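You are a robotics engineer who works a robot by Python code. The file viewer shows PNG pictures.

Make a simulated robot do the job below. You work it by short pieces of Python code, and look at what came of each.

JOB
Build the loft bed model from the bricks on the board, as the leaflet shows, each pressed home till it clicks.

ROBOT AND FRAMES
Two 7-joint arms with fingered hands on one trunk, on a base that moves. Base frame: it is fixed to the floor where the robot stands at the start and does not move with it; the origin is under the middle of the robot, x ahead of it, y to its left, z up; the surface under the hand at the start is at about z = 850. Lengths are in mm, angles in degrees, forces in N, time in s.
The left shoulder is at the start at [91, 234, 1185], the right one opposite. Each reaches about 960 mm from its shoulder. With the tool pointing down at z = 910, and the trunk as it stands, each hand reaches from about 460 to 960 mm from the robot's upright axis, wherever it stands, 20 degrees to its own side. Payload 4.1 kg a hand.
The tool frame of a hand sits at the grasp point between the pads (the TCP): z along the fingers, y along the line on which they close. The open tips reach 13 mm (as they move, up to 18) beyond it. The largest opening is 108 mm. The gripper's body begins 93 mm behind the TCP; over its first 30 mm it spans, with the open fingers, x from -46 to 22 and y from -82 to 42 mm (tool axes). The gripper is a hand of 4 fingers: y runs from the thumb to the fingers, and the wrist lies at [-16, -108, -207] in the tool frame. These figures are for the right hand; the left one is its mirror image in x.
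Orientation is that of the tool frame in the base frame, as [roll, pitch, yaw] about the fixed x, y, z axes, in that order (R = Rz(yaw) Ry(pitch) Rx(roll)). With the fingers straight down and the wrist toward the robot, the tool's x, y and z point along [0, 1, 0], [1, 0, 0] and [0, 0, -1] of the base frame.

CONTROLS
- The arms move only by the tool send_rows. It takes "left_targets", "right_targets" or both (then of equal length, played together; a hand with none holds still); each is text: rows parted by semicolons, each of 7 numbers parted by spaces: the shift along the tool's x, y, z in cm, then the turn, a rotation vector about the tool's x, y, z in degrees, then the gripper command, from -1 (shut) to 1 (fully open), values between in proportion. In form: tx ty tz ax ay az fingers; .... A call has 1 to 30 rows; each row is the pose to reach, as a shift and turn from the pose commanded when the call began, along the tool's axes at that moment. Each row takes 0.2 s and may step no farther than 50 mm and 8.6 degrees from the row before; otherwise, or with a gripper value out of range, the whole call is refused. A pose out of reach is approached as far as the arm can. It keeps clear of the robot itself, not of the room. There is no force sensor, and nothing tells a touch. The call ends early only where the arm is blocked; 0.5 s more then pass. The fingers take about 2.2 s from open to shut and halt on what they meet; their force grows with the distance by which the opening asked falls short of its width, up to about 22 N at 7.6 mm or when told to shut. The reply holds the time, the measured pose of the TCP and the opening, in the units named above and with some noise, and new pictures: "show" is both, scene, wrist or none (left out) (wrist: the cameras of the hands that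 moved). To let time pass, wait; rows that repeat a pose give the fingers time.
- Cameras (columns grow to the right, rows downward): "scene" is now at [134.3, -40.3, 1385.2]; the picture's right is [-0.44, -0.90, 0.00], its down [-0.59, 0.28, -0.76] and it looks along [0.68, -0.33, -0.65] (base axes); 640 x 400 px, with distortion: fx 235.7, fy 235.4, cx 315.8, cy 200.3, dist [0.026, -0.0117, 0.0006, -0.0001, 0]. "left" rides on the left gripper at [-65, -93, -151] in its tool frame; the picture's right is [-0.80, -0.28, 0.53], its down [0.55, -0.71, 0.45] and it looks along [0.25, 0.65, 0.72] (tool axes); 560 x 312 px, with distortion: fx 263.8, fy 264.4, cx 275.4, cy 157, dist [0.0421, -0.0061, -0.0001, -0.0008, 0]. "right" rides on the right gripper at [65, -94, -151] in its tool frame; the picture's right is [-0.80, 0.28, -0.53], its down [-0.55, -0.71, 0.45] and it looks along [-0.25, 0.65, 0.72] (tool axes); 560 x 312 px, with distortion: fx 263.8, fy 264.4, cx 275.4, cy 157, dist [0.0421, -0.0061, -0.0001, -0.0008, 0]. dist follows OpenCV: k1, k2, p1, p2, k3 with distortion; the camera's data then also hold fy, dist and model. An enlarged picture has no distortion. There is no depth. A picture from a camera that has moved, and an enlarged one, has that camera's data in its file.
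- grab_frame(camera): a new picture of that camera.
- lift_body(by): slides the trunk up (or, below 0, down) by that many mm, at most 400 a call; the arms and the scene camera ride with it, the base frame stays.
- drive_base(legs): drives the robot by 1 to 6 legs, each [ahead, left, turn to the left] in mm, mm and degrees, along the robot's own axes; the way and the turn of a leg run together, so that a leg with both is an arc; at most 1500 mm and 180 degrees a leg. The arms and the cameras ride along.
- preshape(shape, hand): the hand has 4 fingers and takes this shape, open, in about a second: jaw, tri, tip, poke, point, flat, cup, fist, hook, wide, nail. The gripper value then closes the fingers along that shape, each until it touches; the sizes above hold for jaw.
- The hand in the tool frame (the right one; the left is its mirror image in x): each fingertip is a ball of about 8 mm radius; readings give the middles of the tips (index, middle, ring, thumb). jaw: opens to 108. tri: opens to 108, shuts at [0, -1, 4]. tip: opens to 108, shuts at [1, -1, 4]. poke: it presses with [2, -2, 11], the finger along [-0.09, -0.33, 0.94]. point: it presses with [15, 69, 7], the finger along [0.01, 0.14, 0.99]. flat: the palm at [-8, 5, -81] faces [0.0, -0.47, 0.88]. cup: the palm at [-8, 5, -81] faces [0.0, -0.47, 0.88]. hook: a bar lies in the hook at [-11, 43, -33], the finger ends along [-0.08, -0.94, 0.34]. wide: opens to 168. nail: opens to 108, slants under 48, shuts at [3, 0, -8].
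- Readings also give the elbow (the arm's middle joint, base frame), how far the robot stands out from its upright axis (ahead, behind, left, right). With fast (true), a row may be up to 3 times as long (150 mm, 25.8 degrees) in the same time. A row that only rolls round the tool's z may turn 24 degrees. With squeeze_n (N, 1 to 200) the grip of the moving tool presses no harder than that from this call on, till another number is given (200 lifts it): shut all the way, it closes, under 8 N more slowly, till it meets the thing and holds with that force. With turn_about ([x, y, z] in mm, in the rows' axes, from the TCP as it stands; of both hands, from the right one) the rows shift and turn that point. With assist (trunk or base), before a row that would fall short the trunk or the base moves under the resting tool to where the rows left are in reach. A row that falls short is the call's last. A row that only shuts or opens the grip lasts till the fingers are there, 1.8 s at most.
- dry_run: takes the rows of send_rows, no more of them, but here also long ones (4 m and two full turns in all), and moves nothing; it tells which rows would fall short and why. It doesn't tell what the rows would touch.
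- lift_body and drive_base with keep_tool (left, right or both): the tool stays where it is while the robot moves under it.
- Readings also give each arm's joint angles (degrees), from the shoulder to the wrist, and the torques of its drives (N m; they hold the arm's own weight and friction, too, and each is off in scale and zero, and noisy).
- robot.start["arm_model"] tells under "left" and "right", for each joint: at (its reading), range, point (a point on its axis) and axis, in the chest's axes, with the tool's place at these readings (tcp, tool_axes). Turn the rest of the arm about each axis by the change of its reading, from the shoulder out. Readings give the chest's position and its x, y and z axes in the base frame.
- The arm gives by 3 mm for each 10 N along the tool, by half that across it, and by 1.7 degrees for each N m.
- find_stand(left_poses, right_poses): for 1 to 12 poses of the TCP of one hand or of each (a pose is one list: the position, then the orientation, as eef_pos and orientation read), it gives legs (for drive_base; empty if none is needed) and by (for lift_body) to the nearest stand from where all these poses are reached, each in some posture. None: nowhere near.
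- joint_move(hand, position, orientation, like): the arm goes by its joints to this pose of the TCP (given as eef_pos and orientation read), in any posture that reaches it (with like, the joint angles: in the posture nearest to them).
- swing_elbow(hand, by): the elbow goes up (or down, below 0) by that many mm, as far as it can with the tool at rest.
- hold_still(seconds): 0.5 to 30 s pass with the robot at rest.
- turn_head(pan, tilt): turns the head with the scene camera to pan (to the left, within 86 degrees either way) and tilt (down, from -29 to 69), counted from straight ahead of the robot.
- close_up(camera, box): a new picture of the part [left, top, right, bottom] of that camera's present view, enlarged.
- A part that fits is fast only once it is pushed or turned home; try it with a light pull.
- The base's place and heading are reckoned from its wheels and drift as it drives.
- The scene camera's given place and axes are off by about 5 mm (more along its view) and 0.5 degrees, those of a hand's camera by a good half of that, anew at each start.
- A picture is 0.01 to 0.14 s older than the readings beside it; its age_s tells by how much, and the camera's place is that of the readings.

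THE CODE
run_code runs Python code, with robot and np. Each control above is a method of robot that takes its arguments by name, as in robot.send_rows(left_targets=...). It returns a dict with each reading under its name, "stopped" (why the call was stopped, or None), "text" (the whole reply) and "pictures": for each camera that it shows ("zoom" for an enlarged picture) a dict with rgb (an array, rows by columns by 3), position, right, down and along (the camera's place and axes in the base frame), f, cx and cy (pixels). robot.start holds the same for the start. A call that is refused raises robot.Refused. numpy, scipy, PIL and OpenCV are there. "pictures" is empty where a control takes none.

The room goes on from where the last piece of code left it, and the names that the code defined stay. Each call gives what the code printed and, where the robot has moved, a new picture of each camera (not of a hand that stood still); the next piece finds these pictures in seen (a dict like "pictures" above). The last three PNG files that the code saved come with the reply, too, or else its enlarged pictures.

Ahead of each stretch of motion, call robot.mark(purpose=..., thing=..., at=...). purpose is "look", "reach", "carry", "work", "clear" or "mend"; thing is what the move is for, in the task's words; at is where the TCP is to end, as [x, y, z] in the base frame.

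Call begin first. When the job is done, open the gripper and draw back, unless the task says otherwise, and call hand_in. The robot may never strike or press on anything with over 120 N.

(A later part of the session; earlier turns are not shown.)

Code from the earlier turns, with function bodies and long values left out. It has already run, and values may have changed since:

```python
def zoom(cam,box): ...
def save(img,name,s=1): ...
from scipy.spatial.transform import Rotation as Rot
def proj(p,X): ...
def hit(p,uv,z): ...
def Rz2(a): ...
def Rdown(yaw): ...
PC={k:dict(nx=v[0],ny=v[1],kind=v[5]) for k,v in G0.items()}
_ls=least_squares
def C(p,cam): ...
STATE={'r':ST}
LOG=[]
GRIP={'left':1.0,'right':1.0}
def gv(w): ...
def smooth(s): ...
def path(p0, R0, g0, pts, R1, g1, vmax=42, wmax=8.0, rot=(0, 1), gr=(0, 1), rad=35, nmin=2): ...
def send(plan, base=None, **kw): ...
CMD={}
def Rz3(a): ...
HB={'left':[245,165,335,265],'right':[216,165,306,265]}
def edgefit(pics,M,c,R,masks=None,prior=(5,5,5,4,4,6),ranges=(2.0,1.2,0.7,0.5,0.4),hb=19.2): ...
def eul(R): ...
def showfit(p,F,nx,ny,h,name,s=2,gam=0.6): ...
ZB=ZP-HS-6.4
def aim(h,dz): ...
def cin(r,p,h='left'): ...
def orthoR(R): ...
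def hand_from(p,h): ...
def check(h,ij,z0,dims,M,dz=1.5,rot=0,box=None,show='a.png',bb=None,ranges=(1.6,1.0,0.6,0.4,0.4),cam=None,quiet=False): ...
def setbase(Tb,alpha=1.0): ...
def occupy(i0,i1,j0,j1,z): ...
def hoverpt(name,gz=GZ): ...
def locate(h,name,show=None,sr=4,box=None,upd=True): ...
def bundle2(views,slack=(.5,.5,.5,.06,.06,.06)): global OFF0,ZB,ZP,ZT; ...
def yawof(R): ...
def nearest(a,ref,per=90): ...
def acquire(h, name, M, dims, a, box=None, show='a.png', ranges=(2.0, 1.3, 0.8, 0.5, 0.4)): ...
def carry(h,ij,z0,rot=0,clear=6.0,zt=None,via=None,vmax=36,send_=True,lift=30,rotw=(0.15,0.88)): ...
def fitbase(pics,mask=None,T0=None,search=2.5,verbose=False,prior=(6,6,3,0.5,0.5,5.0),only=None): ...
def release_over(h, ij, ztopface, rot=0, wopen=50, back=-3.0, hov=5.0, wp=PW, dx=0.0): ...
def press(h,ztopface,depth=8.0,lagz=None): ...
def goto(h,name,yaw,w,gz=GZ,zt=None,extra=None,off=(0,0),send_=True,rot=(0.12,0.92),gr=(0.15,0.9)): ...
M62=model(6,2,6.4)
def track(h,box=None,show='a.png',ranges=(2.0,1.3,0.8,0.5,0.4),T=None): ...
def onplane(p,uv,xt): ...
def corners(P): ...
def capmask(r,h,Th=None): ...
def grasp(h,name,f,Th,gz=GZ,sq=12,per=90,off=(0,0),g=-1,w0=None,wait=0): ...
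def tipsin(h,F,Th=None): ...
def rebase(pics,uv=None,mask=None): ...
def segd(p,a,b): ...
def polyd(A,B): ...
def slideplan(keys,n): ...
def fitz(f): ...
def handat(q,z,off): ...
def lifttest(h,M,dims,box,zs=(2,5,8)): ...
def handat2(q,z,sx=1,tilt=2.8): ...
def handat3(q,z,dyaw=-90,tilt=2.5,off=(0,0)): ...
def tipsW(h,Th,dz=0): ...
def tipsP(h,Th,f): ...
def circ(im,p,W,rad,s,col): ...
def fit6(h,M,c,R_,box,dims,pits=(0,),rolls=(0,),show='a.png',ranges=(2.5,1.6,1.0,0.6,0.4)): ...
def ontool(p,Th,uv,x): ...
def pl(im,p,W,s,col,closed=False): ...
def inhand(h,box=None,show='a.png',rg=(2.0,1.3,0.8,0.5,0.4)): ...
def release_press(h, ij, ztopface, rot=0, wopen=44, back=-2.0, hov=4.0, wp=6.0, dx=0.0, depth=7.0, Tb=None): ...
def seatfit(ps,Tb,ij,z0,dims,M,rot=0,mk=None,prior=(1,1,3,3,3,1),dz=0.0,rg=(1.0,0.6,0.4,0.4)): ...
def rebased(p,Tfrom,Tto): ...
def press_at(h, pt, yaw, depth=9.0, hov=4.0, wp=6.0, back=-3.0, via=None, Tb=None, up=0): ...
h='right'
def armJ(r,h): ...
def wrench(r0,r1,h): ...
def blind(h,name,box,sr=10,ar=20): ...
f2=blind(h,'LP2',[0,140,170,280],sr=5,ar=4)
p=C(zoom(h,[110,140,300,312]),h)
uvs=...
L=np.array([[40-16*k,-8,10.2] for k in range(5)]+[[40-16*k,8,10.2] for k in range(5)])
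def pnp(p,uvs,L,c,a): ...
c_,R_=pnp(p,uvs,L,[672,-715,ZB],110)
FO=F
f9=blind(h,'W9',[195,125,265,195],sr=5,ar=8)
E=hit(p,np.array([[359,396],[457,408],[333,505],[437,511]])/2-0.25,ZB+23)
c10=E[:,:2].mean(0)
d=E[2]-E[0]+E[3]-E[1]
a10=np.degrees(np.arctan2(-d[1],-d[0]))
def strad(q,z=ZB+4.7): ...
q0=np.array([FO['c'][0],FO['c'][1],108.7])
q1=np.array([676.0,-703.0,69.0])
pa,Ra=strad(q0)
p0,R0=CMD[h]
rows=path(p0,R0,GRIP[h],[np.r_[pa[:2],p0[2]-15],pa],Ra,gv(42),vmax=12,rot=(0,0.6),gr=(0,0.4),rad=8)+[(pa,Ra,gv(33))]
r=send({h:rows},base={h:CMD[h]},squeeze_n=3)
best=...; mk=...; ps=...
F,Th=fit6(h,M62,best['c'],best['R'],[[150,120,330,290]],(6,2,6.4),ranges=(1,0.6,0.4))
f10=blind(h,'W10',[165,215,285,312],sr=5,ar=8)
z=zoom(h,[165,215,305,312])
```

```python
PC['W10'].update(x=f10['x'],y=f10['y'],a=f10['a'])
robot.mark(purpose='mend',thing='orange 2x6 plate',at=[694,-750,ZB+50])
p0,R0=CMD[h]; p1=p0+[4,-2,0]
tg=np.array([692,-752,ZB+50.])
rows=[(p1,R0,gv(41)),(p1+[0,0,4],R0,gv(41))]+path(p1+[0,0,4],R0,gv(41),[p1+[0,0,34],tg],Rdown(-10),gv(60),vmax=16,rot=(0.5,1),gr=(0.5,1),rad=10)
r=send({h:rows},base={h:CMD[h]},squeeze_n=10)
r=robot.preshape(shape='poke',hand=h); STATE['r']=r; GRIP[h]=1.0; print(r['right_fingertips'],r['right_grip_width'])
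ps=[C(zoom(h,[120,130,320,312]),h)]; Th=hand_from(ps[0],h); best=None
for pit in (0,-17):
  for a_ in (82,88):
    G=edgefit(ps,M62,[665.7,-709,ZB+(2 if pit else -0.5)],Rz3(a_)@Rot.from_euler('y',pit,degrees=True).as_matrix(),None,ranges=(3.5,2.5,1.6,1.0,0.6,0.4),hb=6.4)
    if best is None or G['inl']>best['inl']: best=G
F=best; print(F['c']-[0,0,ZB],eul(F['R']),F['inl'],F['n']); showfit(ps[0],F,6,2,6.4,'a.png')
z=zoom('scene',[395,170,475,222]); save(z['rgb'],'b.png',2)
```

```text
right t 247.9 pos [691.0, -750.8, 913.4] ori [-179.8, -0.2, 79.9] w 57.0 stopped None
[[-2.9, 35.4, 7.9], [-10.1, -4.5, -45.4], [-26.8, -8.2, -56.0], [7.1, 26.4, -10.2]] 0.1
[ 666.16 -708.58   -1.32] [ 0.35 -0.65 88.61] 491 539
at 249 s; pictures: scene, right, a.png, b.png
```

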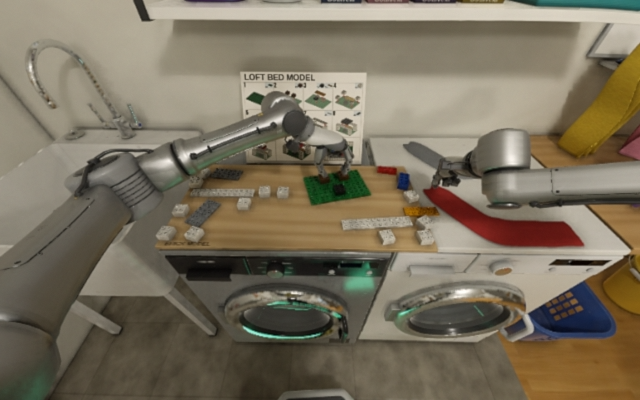

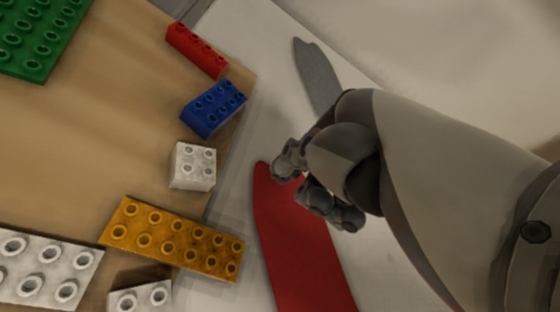

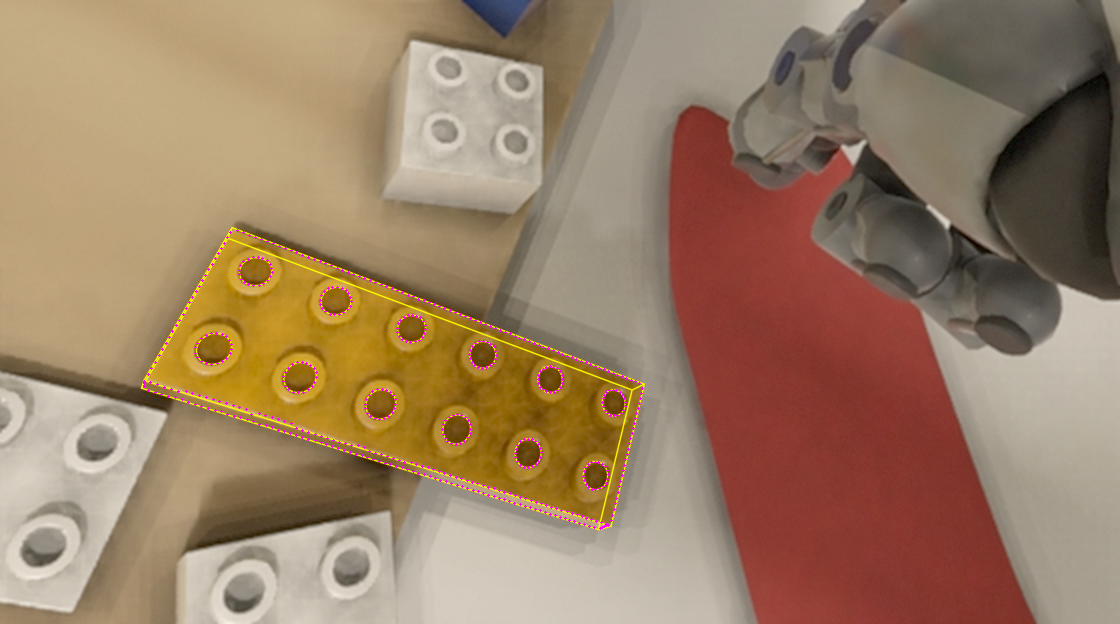

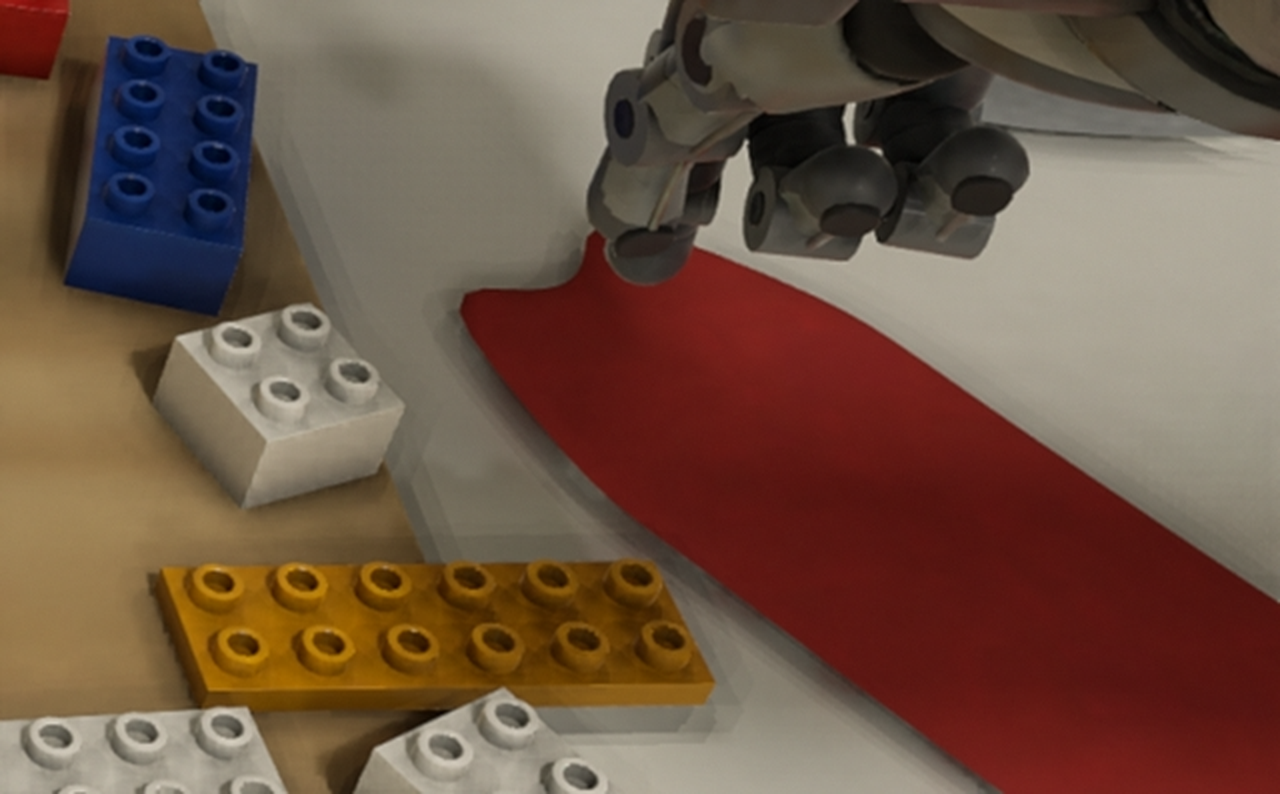

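```python
r=robot.preshape(shape='nail',hand=h); STATE['r']=r; GRIP[h]=1.0; print(r['right_fingertips'],r['right_grip_width'])
PC['OR'].update(x=666.2,y=-708.3,a=88.6)
f,Th,ps=locate(h,'OR',box=[[100,160,280,312]],show='a.png'); f=fitz(f); print({k:np.round(f[k],2) for k in('x','y','a','dz')})
f9=blind(h,'W9',[150,120,235,205],sr=6,ar=10)
```

```text
[[-0.1, 56.0, 4.8], [-10.3, -3.8, -50.7], [-26.7, -7.1, -60.2], [-7.1, -58.2, 2.4]] 101.3
 locate OR [-0.48 -0.14 -0.06 12.    0.08  0.77] lag [-1.3  1.   2.2] read [-0.8  1.1  2.1]
{'x': np.float64(665.85), 'y': np.float64(-708.53), 'a': np.float64(88.54), 'dz': np.float64(-0.48)}
W9 {'x': np.float64(726.58), 'y': np.float64(-711.25), 'a': np.float64(16.14), 'n': np.int64(2), 'rms': np.float64(0.05)}
at 251 s; pictures: scene, right, a.png
```

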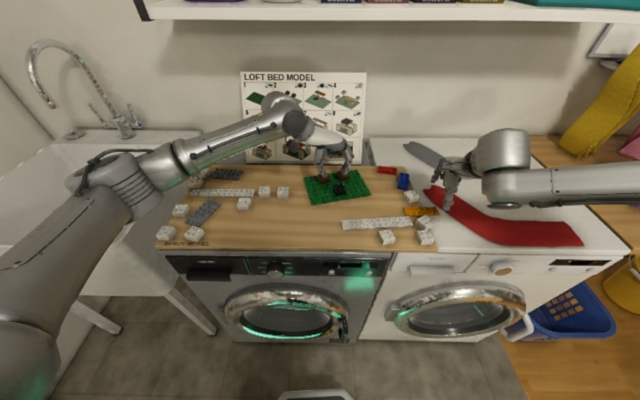

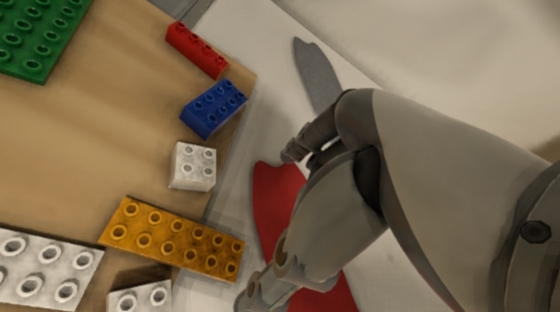

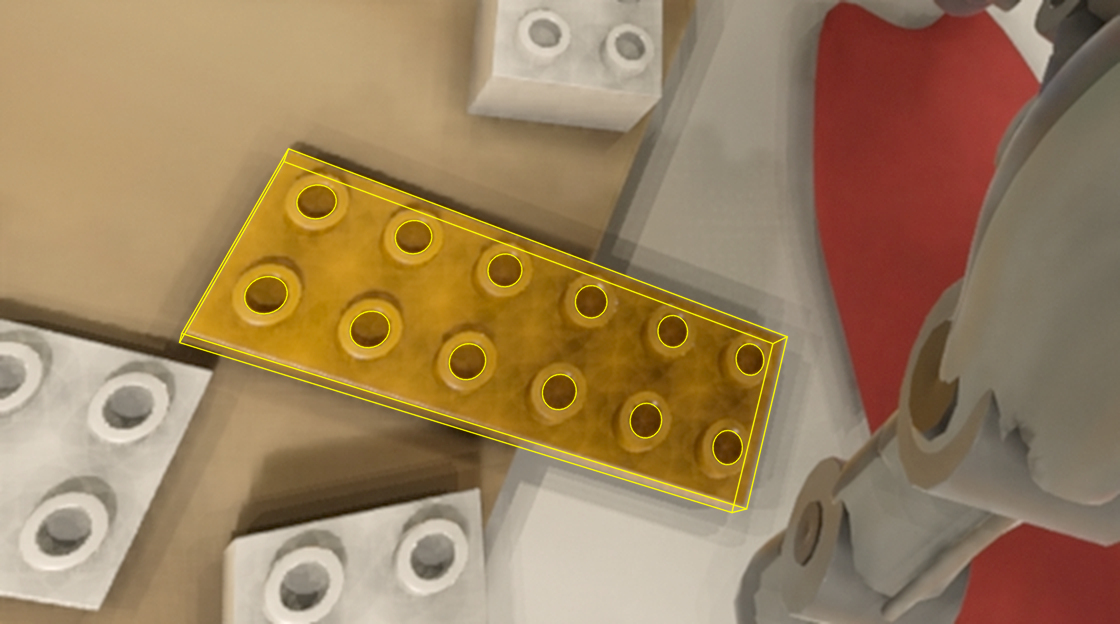

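```python
PC['OR'].update(x=f['x'],y=f['y'],a=f['a'])
lag=np.array([-1.0,0.6,2.0]); dR=Th[:3,:3].T@CMD[h][1]
TIP=np.array([0.0,61.0,4.0])
def tipat(P,yaw=-10,tilt=16):
    R=Rdown(yaw)@Rot.from_euler('x',tilt,degrees=True).as_matrix(); return np.array(P,float)-R@TIP-lag,R@dR
robot.mark(purpose='mend',thing='orange 2x6 plate',at=list(tipat([669,-750,ZB+1.5])[0]))
pa,Ra=tipat([692.5,-749,ZB+1.5]); pb,Rb=tipat([669.5,-750,ZB+1.5]); p0,R0=CMD[h]
rows=path(p0,R0,1.0,[np.r_[pa[:2]+[6,0],p0[2]+5],pa],Ra,1.0,vmax=16,rot=(0,0.6),rad=15)+path(pa,Ra,1.0,[pb],Rb,1.0,vmax=5)
r=send({h:rows},base={h:CMD[h]}); print(r['right_fingertips'])
PC['OR'].update(x=662.5,y=-708,a=68)
p=C(robot.grab_frame(camera=h)['pictures'][h],h); uv=proj(p,np.array([662.5,-708,ZB+8]))[0]; print(uv)
bx=[int(uv[0]-90),int(uv[1]-70),int(uv[0]+90),int(min(312,uv[1]+70))]
f=blind(h,'OR',bx,sr=6,ar=10)
z=zoom('scene',[395,185,455,222]); save(z['rgb'],'b.png',2)
```

```text
right t 253.8 pos [613.5, -739.5, 883.3] ori [-164.0, -0.2, 80.2] w 102.8 stopped None
[[0.9, 59.2, 4.0], [-10.3, -3.8, -50.7], [-26.7, -7.1, -60.2], [-7.5, -61.4, 2.4]]
[244.11 138.64]
OR {'x': np.float64(662.78), 'y': np.float64(-707.21), 'a': np.float64(65.8), 'n': np.int64(11), 'rms': np.float64(0.08)}
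at 254 s; pictures: scene, right, b.png
```

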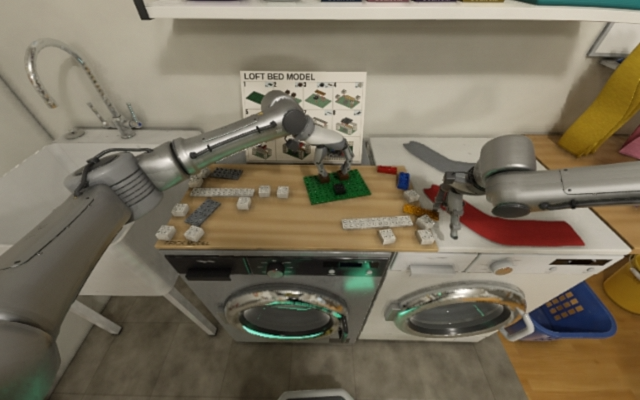

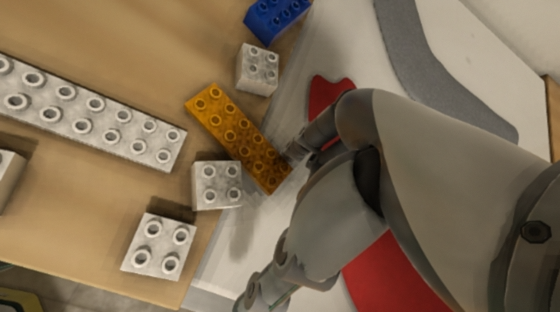

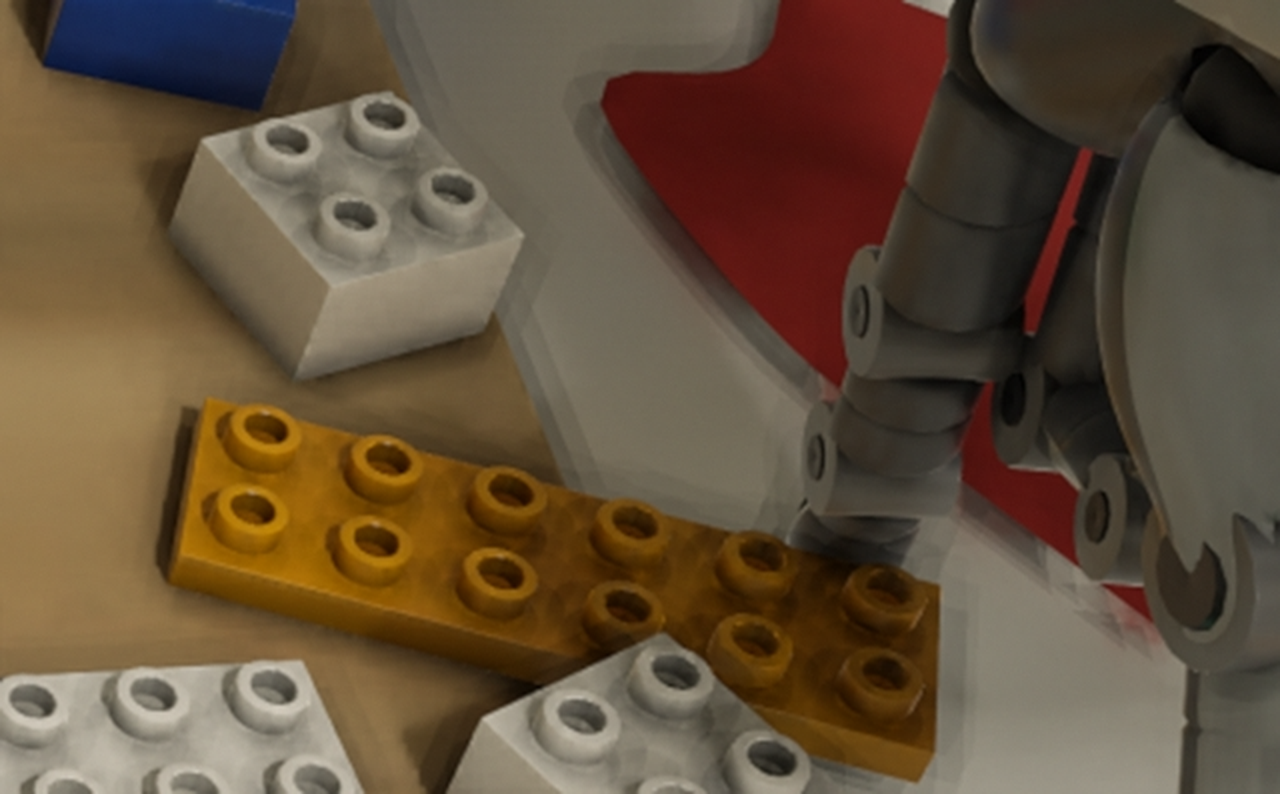

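```python
f=fitz(f); Th=hand_from(zoom(h,HB[h]),h); print(tipsP(h,Th,f),f['dz'])
lag=Th[:3,3]-CMD[h][0]; dR=Th[:3,:3].T@CMD[h][1]; TIP=np.array([0.6,60.0,4.0])
def Wl(x,y,z): return np.r_[np.array([f['x'],f['y']])+Rz2(f['a'])@[x,y],ZB+f['dz']+z]
robot.mark(purpose='mend',thing='orange 2x6 plate',at=list(tipat(Wl(30,1.2,11))[0]))
P=[tipat(Wl(*v))[0] for v in ((-47,-27,2),(-60,-23,2),(-61,0,2),(-57.5,1.2,2))]; Rt=tipat(Wl(0,0,0))[1]
rows=path(*CMD[h],1.0,P,Rt,1.0,vmax=9,rad=6)
Q=[tipat(Wl(*v))[0] for v in ((-42,1.2,2.5),(-22,1.2,11),(30,1.2,11))]
rows+=path(P[-1],Rt,1.0,Q,Rt,1.0,vmax=10,rad=5)
r=send({h:rows},base={h:CMD[h]}); print(r['right_fingertips'])
PC['OR'].update(x=697.4,y=-629.6,a=66)
f=blind(h,'OR',[110,20,310,180],sr=10,ar=20)
z=zoom('scene',[375,175,445,222]); save(z['rgb'],'b.png',2)
```

```text
[[-35.8 -23.5   3.4]
 [-58.   17.9  73.2]
 [-72.7  86.3  37.9]] 0.2600226524526761
right t 258.2 pos [616.6, -669.7, 892.1] ori [-164.0, -0.2, 80.2] w 102.8 stopped None
[[0.9, 59.2, 4.0], [-10.3, -3.8, -50.7], [-26.7, -7.1, -60.2], [-7.5, -61.4, 2.4]]
OR {'x': np.float64(698.73), 'y': np.float64(-633.43), 'a': np.float64(63.28), 'n': np.int64(12), 'rms': np.float64(0.11)}
at 258 s; pictures: scene, right, b.png
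```

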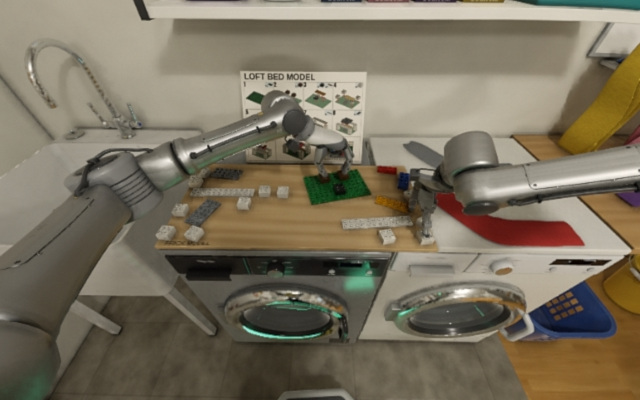

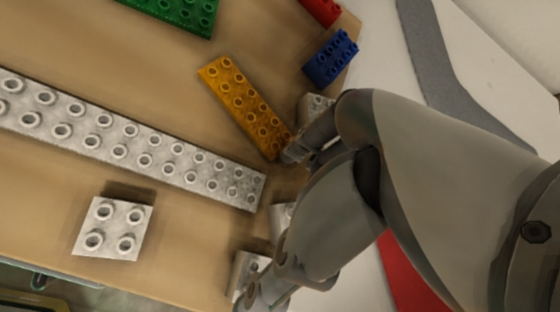

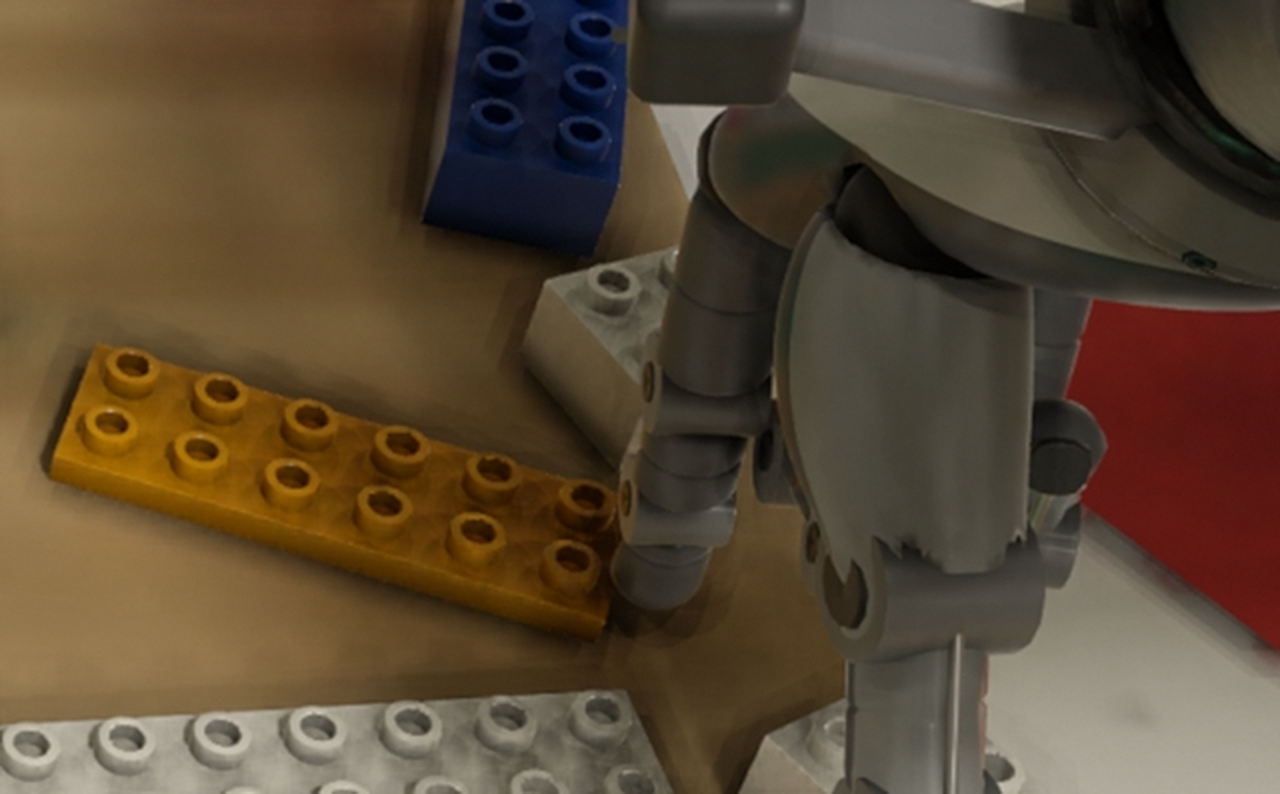

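```python
PC['OR'].update(x=f['x'],y=f['y'],a=f['a'])
robot.mark(purpose='reach',thing='orange 2x6 plate',at=[f['x'],f['y'],ZB+22])
p0,R0=CMD[h]; tg=np.array([f['x'],f['y'],ZB+22])-lag
rows=path(p0,R0,1.0,[p0+[0,-3,26],np.r_[tg[:2],ZB+50],tg],Rdown(f['a']-90)@dR,gv(44),vmax=14,rot=(0.2,0.7),gr=(0.05,0.6),rad=12)
r=send({h:rows},base={h:CMD[h]},squeeze_n=20); print(r['right_fingertips'])
f,Th,ps=locate(h,'OR',box=[[170,130,350,300]],show='a.png'); f=fitz(f); print({k:np.round(f[k],2) for k in('x','y','a','dz')}); print(tipsP(h,Th,f))
q=C(robot.grab_frame(camera='left')['pictures']['left'],'left'); uv=proj(q,np.array([f['x'],f['y'],ZB+8]))[0]; print(uv)
SB=[int(uv[0]-54),int(uv[1]-34),int(uv[0]+54),int(uv[1]+26)]; z=zoom('left',SB); save((255*(z['rgb']/255.)**0.7).astype(np.uint8),'b.png',2)
```

```text
right t 261.2 pos [696.7, -631.6, 881.8] ori [-179.7, 0.0, 63.2] w 42.3 stopped None
[[0.0, 29.3, -6.2], [-10.3, -3.8, -50.7], [-26.7, -7.1, -60.2], [-0.5, -29.6, -9.9]]
 locate OR [-0.2   1.23 -0.34  8.    0.09  0.74] lag [-1.8  1.2  2.3] read [-1.6  1.6  2. ]
{'x': np.float64(698.32), 'y': np.float64(-631.91), 'a': np.float64(62.93), 'dz': np.float64(0.57)}
[[ -0.8 -27.7  26.4]
 [-11.1   5.2  71. ]
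 [ -1.6  31.2  30.2]]
[346.19  95.95]
at 261 s; pictures: scene, right, a.png, b.png
```

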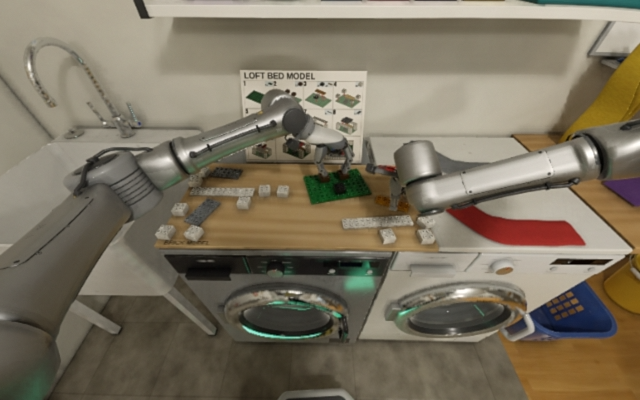

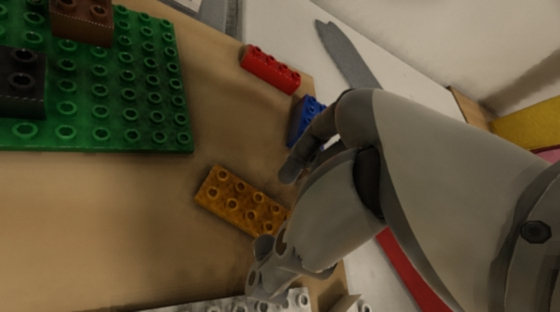

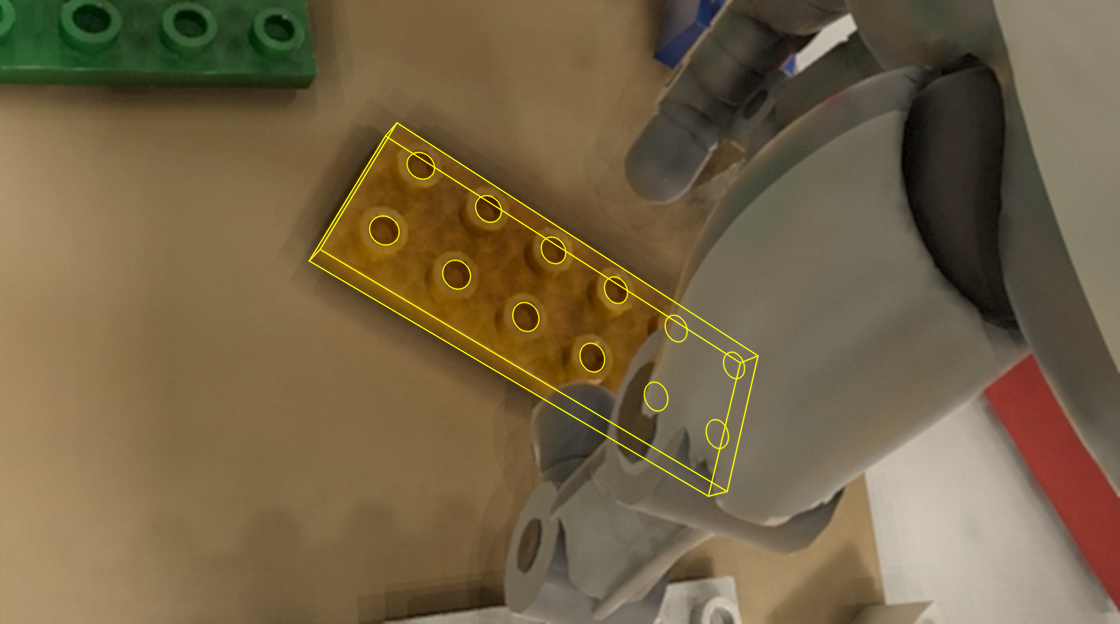

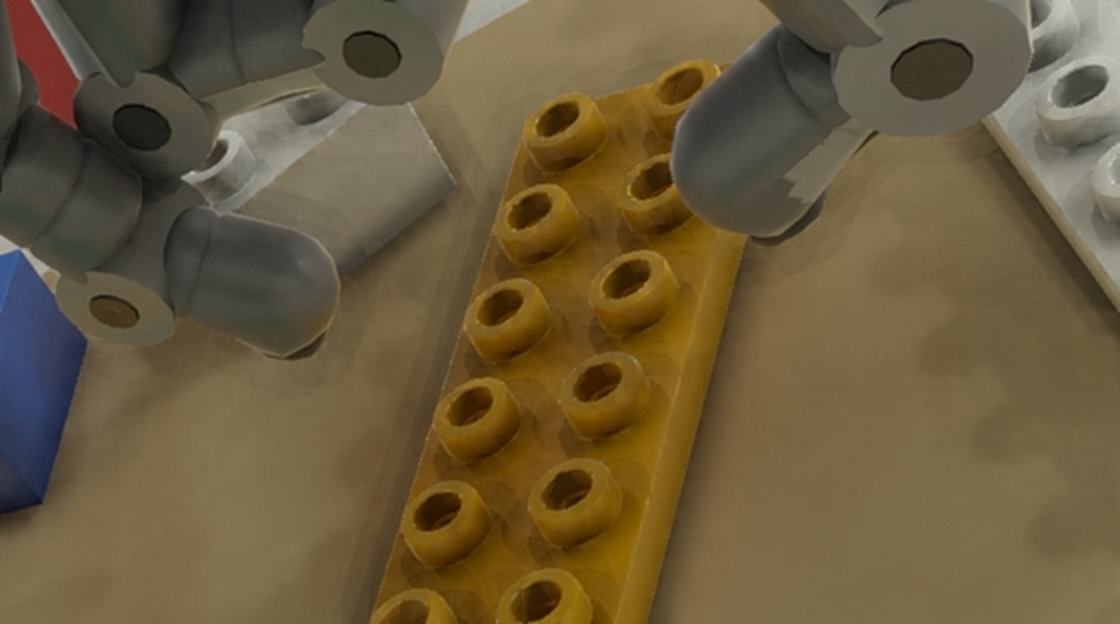

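```python
PC['OR'].update(x=f['x'],y=f['y'],a=f['a'])
robot.mark(purpose='reach',thing='orange 2x6 plate',at=[f['x'],f['y'],ZB+2])
lag=Th[:3,3]-CMD[h][0]; dR=Th[:3,:3].T@CMD[h][1]
p1,R1=handat3((f['x'],f['y'],f['a']),ZB+f['dz']-2.0,dyaw=-90,tilt=-1.0,off=(0,-0.8))
r=send({h:path(*CMD[h],GRIP[h],[p1],R1,GRIP[h],vmax=8)},base={h:CMD[h]}); print(r['right_fingertips'],wrench(LOG[-2],r,h)[0].round(2))
F,Th=fit6(h,M62,[f['x'],f['y'],ZB],Rz3(f['a']),[[170,130,350,300]],(6,2,6.4))
z=zoom('left',SB); save((255*(z['rgb']/255.)**0.7).astype(np.uint8),'b.png',2)
```

```text
right t 262.3 pos [698.5, -632.1, 862.8] ori [179.0, -0.1, 62.9] w 43.8 stopped None
[[0.2, 30.1, -7.5], [-10.3, -3.8, -50.7], [-26.7, -7.1, -60.2], [-0.5, -29.6, -9.9]] [ 1.07 -0.33  4.62 -0.24  0.04 -0.14]
 pose [ 698.6 -632.9   -0.1] [ 0.5  0.4 62.6] 305 / 358 lag [-1.4  0.3  5.4]
 tips [[0.4, -29.1, 10.1], [-10.5, 5.9, 52.3], [-0.6, 30.6, 10.8]]
at 262 s; pictures: scene, right, a.png, b.png
```

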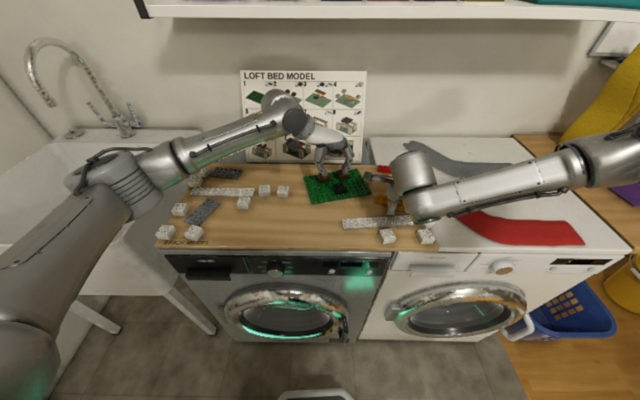

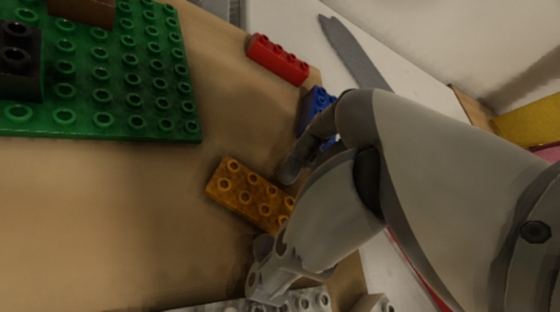

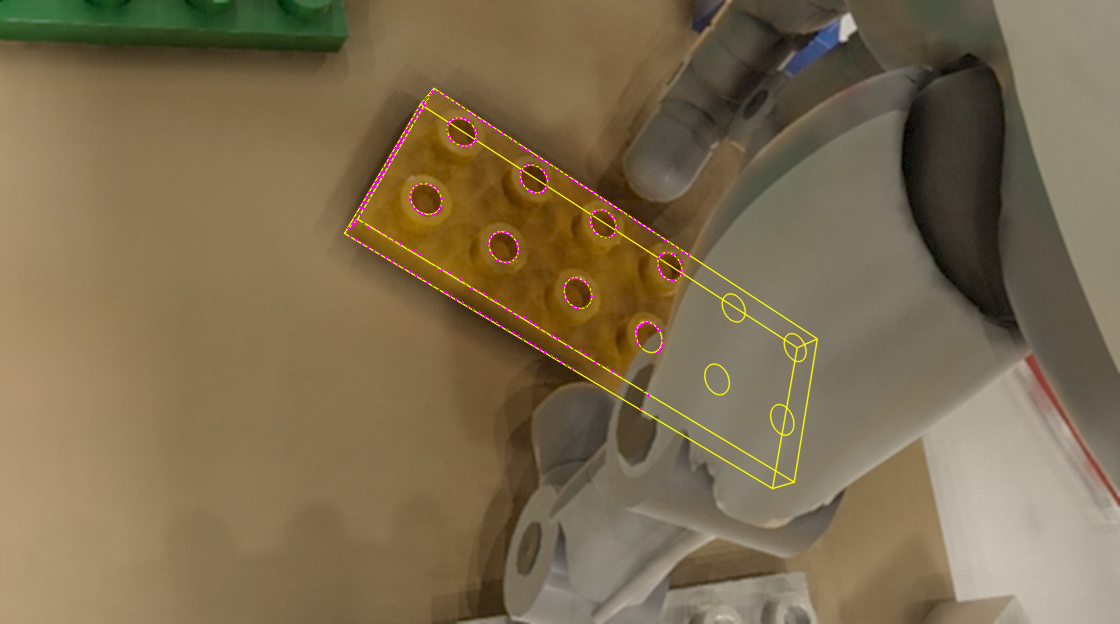

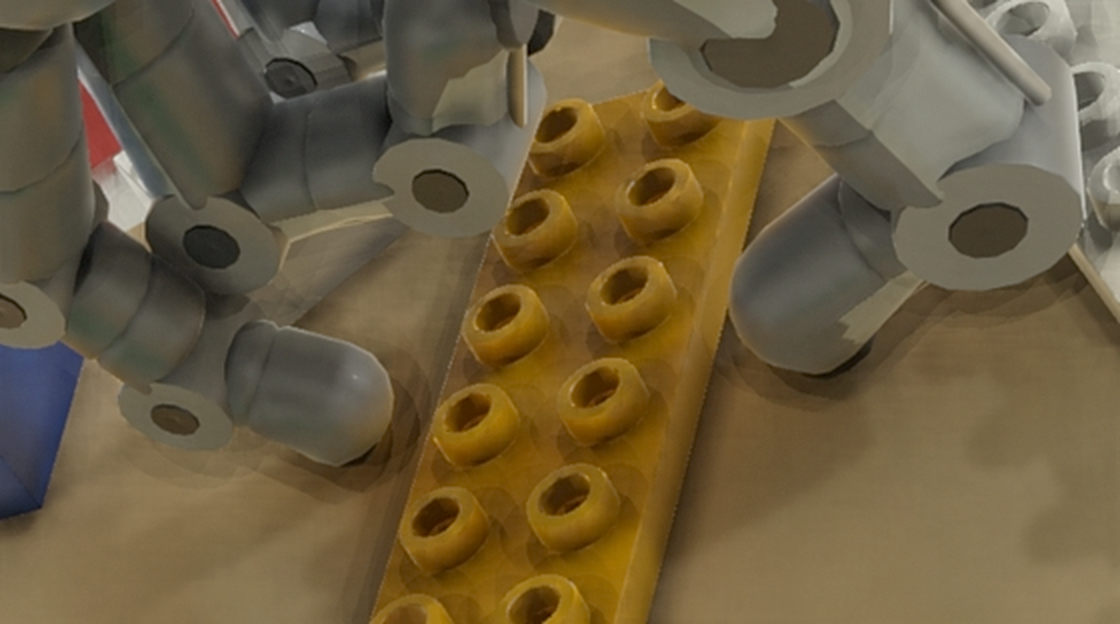

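```python
p0,R0=CMD[h]; p1=p0-[0,0,2]
r=send({h:[(p1,R0,GRIP[h]),(p1,R0,-1)]},base={h:CMD[h]},squeeze_n=10); print(r['right_fingertips'],wrench(LOG[-3],r,h)[0].round(2))
z=zoom('left',SB); save((255*(z['rgb']/255.)**0.7).astype(np.uint8),'b.png',2)
F,Th=fit6(h,M62,[f['x'],f['y'],ZB],Rz3(f['a']),[[170,130,350,300]],(6,2,6.4),pits=(0,),rolls=(0,5,-5),ranges=(3.5,2.5,1.6,1.0,0.6,0.4))
```

```text
right t 263.1 pos [699.0, -631.3, 861.7] ori [178.8, -0.2, 62.9] w 33.2 stopped None
[[0.8, 23.9, -7.6], [-8.7, -4.4, -51.1], [-26.7, -7.1, -60.2], [0.2, -24.0, -8.8]] [ 2.07 -1.22  9.   -0.19  0.2  -0.26]
 pose [ 698.9 -632.6   -0.3] [ 0.4  0.1 62.9] 285 / 329 lag [-0.4  0.7  7.4]
 tips [[1.4, -23.4, 10.2], [-8.2, 6.1, 52.8], [0.8, 24.5, 10.0]]
at 263 s; pictures: scene, right, b.png, a.png
```

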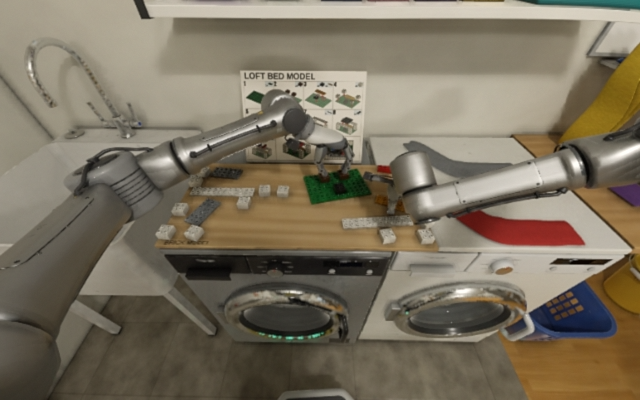

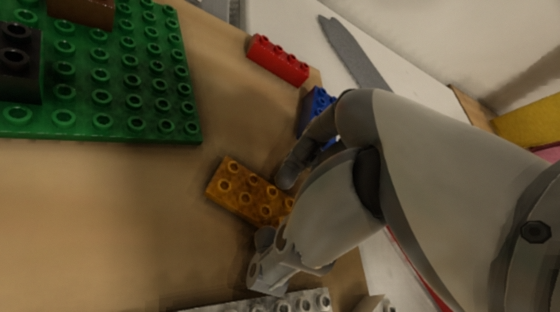

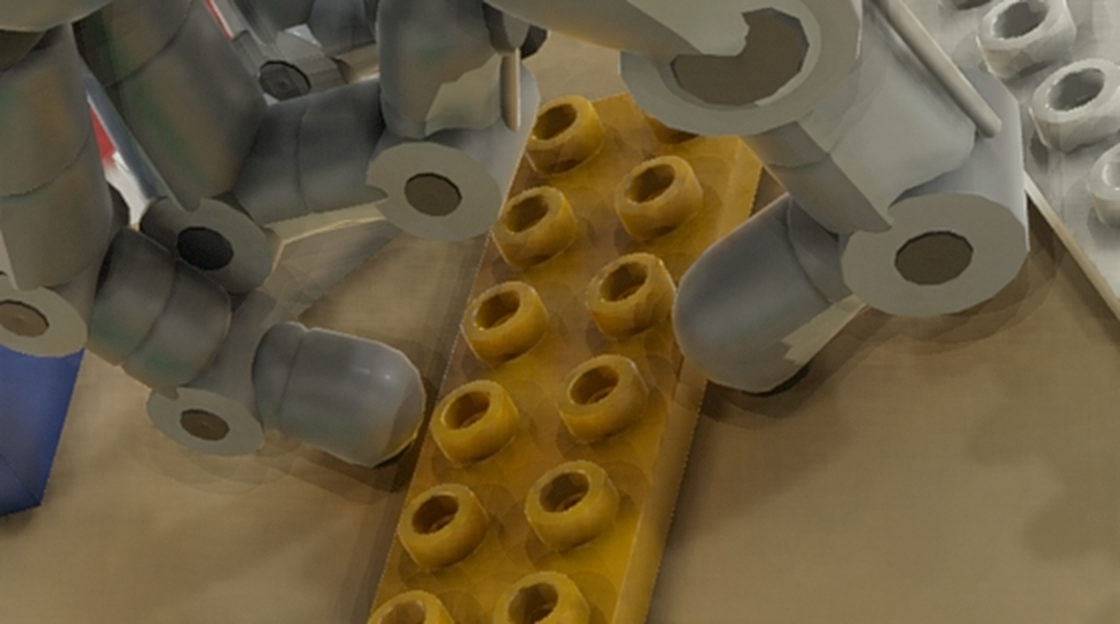

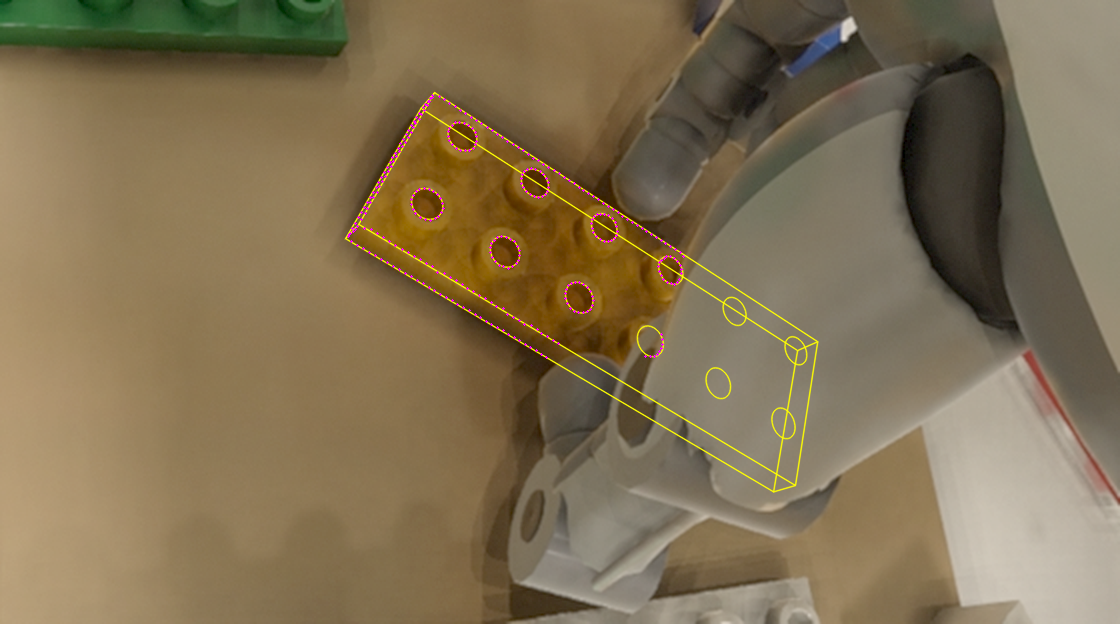

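```python
p0,R0=CMD[h]
r=send({h:[(p0,R0,-1)]*4},base={h:CMD[h]},squeeze_n=25); print(r['right_fingertips'],wrench(LOG[-4],r,h)[0].round(2))
z=zoom('left',SB); save((255*(z['rgb']/255.)**0.7).astype(np.uint8),'b.png',2)
F,Th=fit6(h,M62,F['c'],F['R'],[[170,130,350,300]],(6,2,6.4),pits=(0,),rolls=(0,5,-5),ranges=(3.5,2.5,1.6,1.0,0.6,0.4))
```

```text
right t 264.4 pos [698.7, -632.4, 860.1] ori [178.8, -0.1, 62.9] w 6.9 stopped None
[[5.1, 1.9, -12.4], [-8.5, -2.5, -56.8], [-27.2, -7.7, -66.3], [2.8, -7.6, -12.0]] [ 1.33  0.46  1.58 -0.09  0.14 -0.08]
 pose [ 701.8 -630.3    4.2] [ 4.2 10.1 60.3] 71 / 87 lag [-0.4  1.2  6.2]
 tips [[1.2, 1.1, 9.0], [-20.2, 8.9, 49.7], [-1.4, 10.4, 7.2]]
at 264 s; pictures: scene, right, b.png, a.png
```

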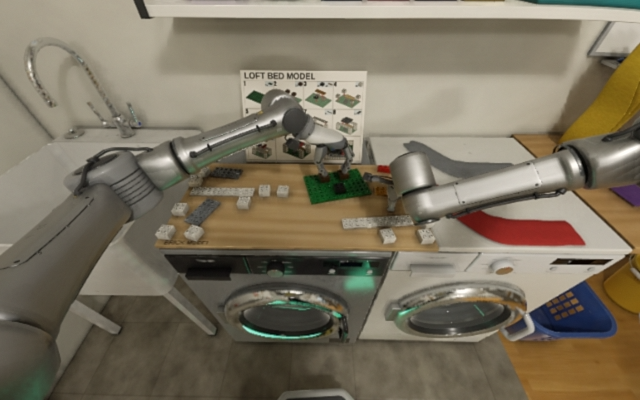

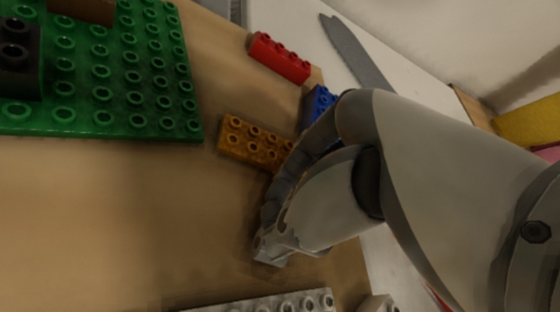

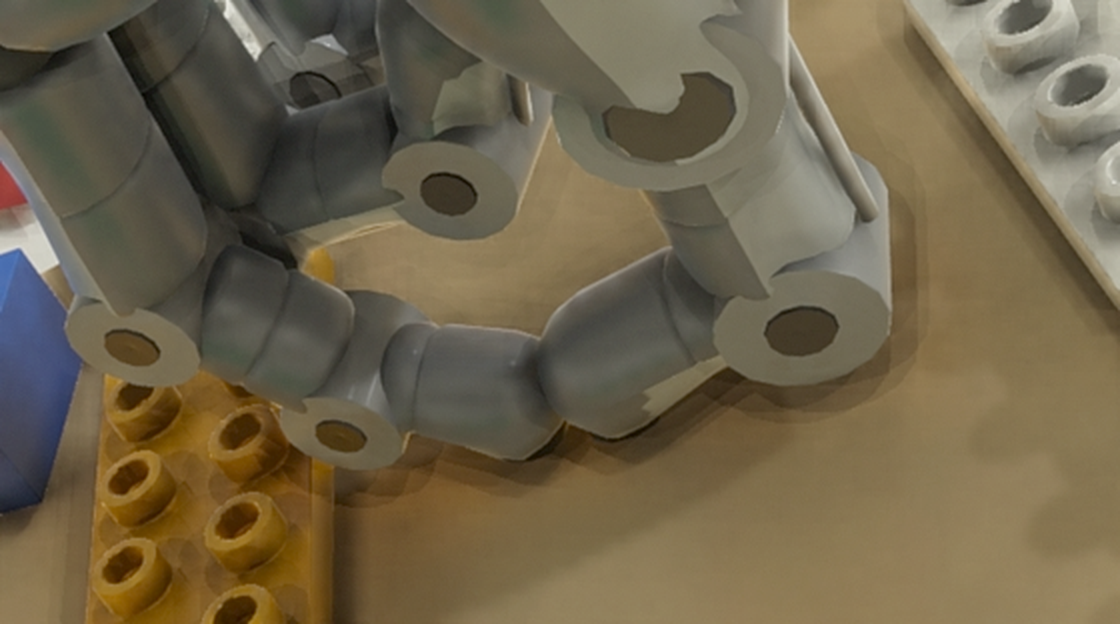

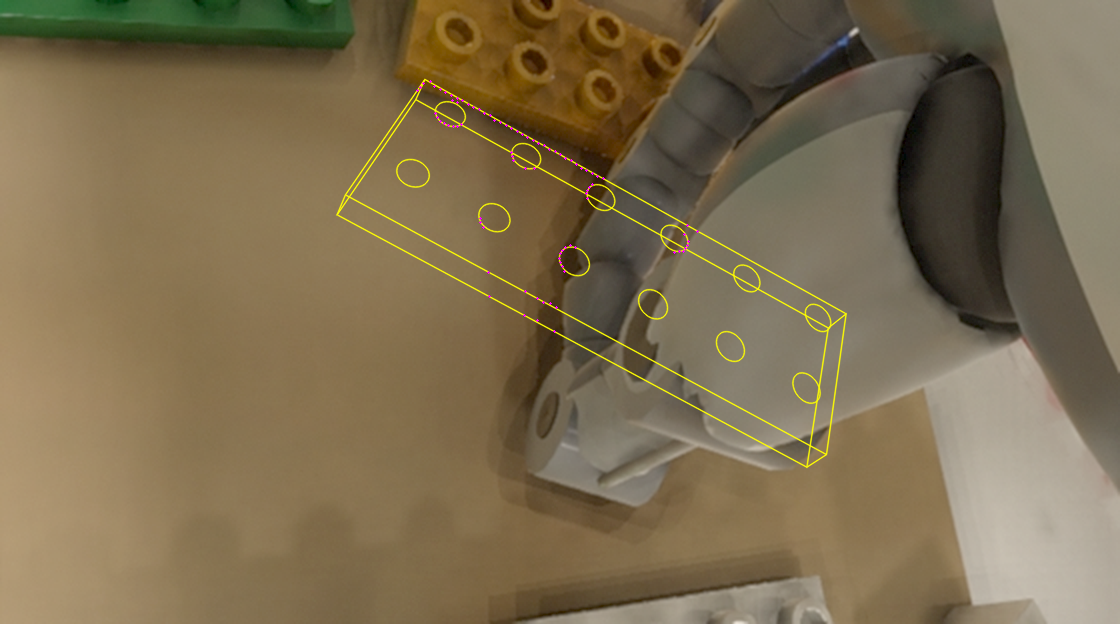

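```python
robot.mark(purpose='mend',thing='orange 2x6 plate',at=[715,-690,ZB+62])
p0,R0=CMD[h]; tg=np.array([715,-690,ZB+62.])
rows=[(p0+[0,0,8],R0,gv(10)),(p0+[0,0,18],R0,gv(12))]+path(p0+[0,0,18],R0,gv(12),[p0+[0,0,55],tg],Rdown(10),gv(70),vmax=18,rot=(0.15,1),gr=(0.0,0.8),rad=15)
r=send({h:rows},base={h:CMD[h]},squeeze_n=10); print(r['right_fingertips'])
r=robot.preshape(shape='tri',hand=h); STATE['r']=r; GRIP[h]=1.0; print(r['right_fingertips'],r['right_grip_width'])
z=zoom('scene',[365,165,445,222]); save(z['rgb'],'b.png',2)
p=C(zoom(h,[90,80,330,312]),h); save((255*(p['rgb']/255.)**0.8).astype(np.uint8),'a.png',2)
```

```text
right t 267.0 pos [714.8, -689.4, 925.7] ori [-179.9, 0.0, 99.9] w 63.1 stopped None
[[-0.4, 41.2, 2.8], [-10.5, -4.1, -51.0], [-27.1, -7.7, -59.9], [-3.5, -43.1, 1.1]]
[[9.1, 60.3, 4.4], [-9.5, 57.1, 5.0], [-27.1, -7.7, -59.9], [-7.3, -61.1, 2.1]] 103.9
at 268 s; pictures: scene, right, b.png, a.png
```

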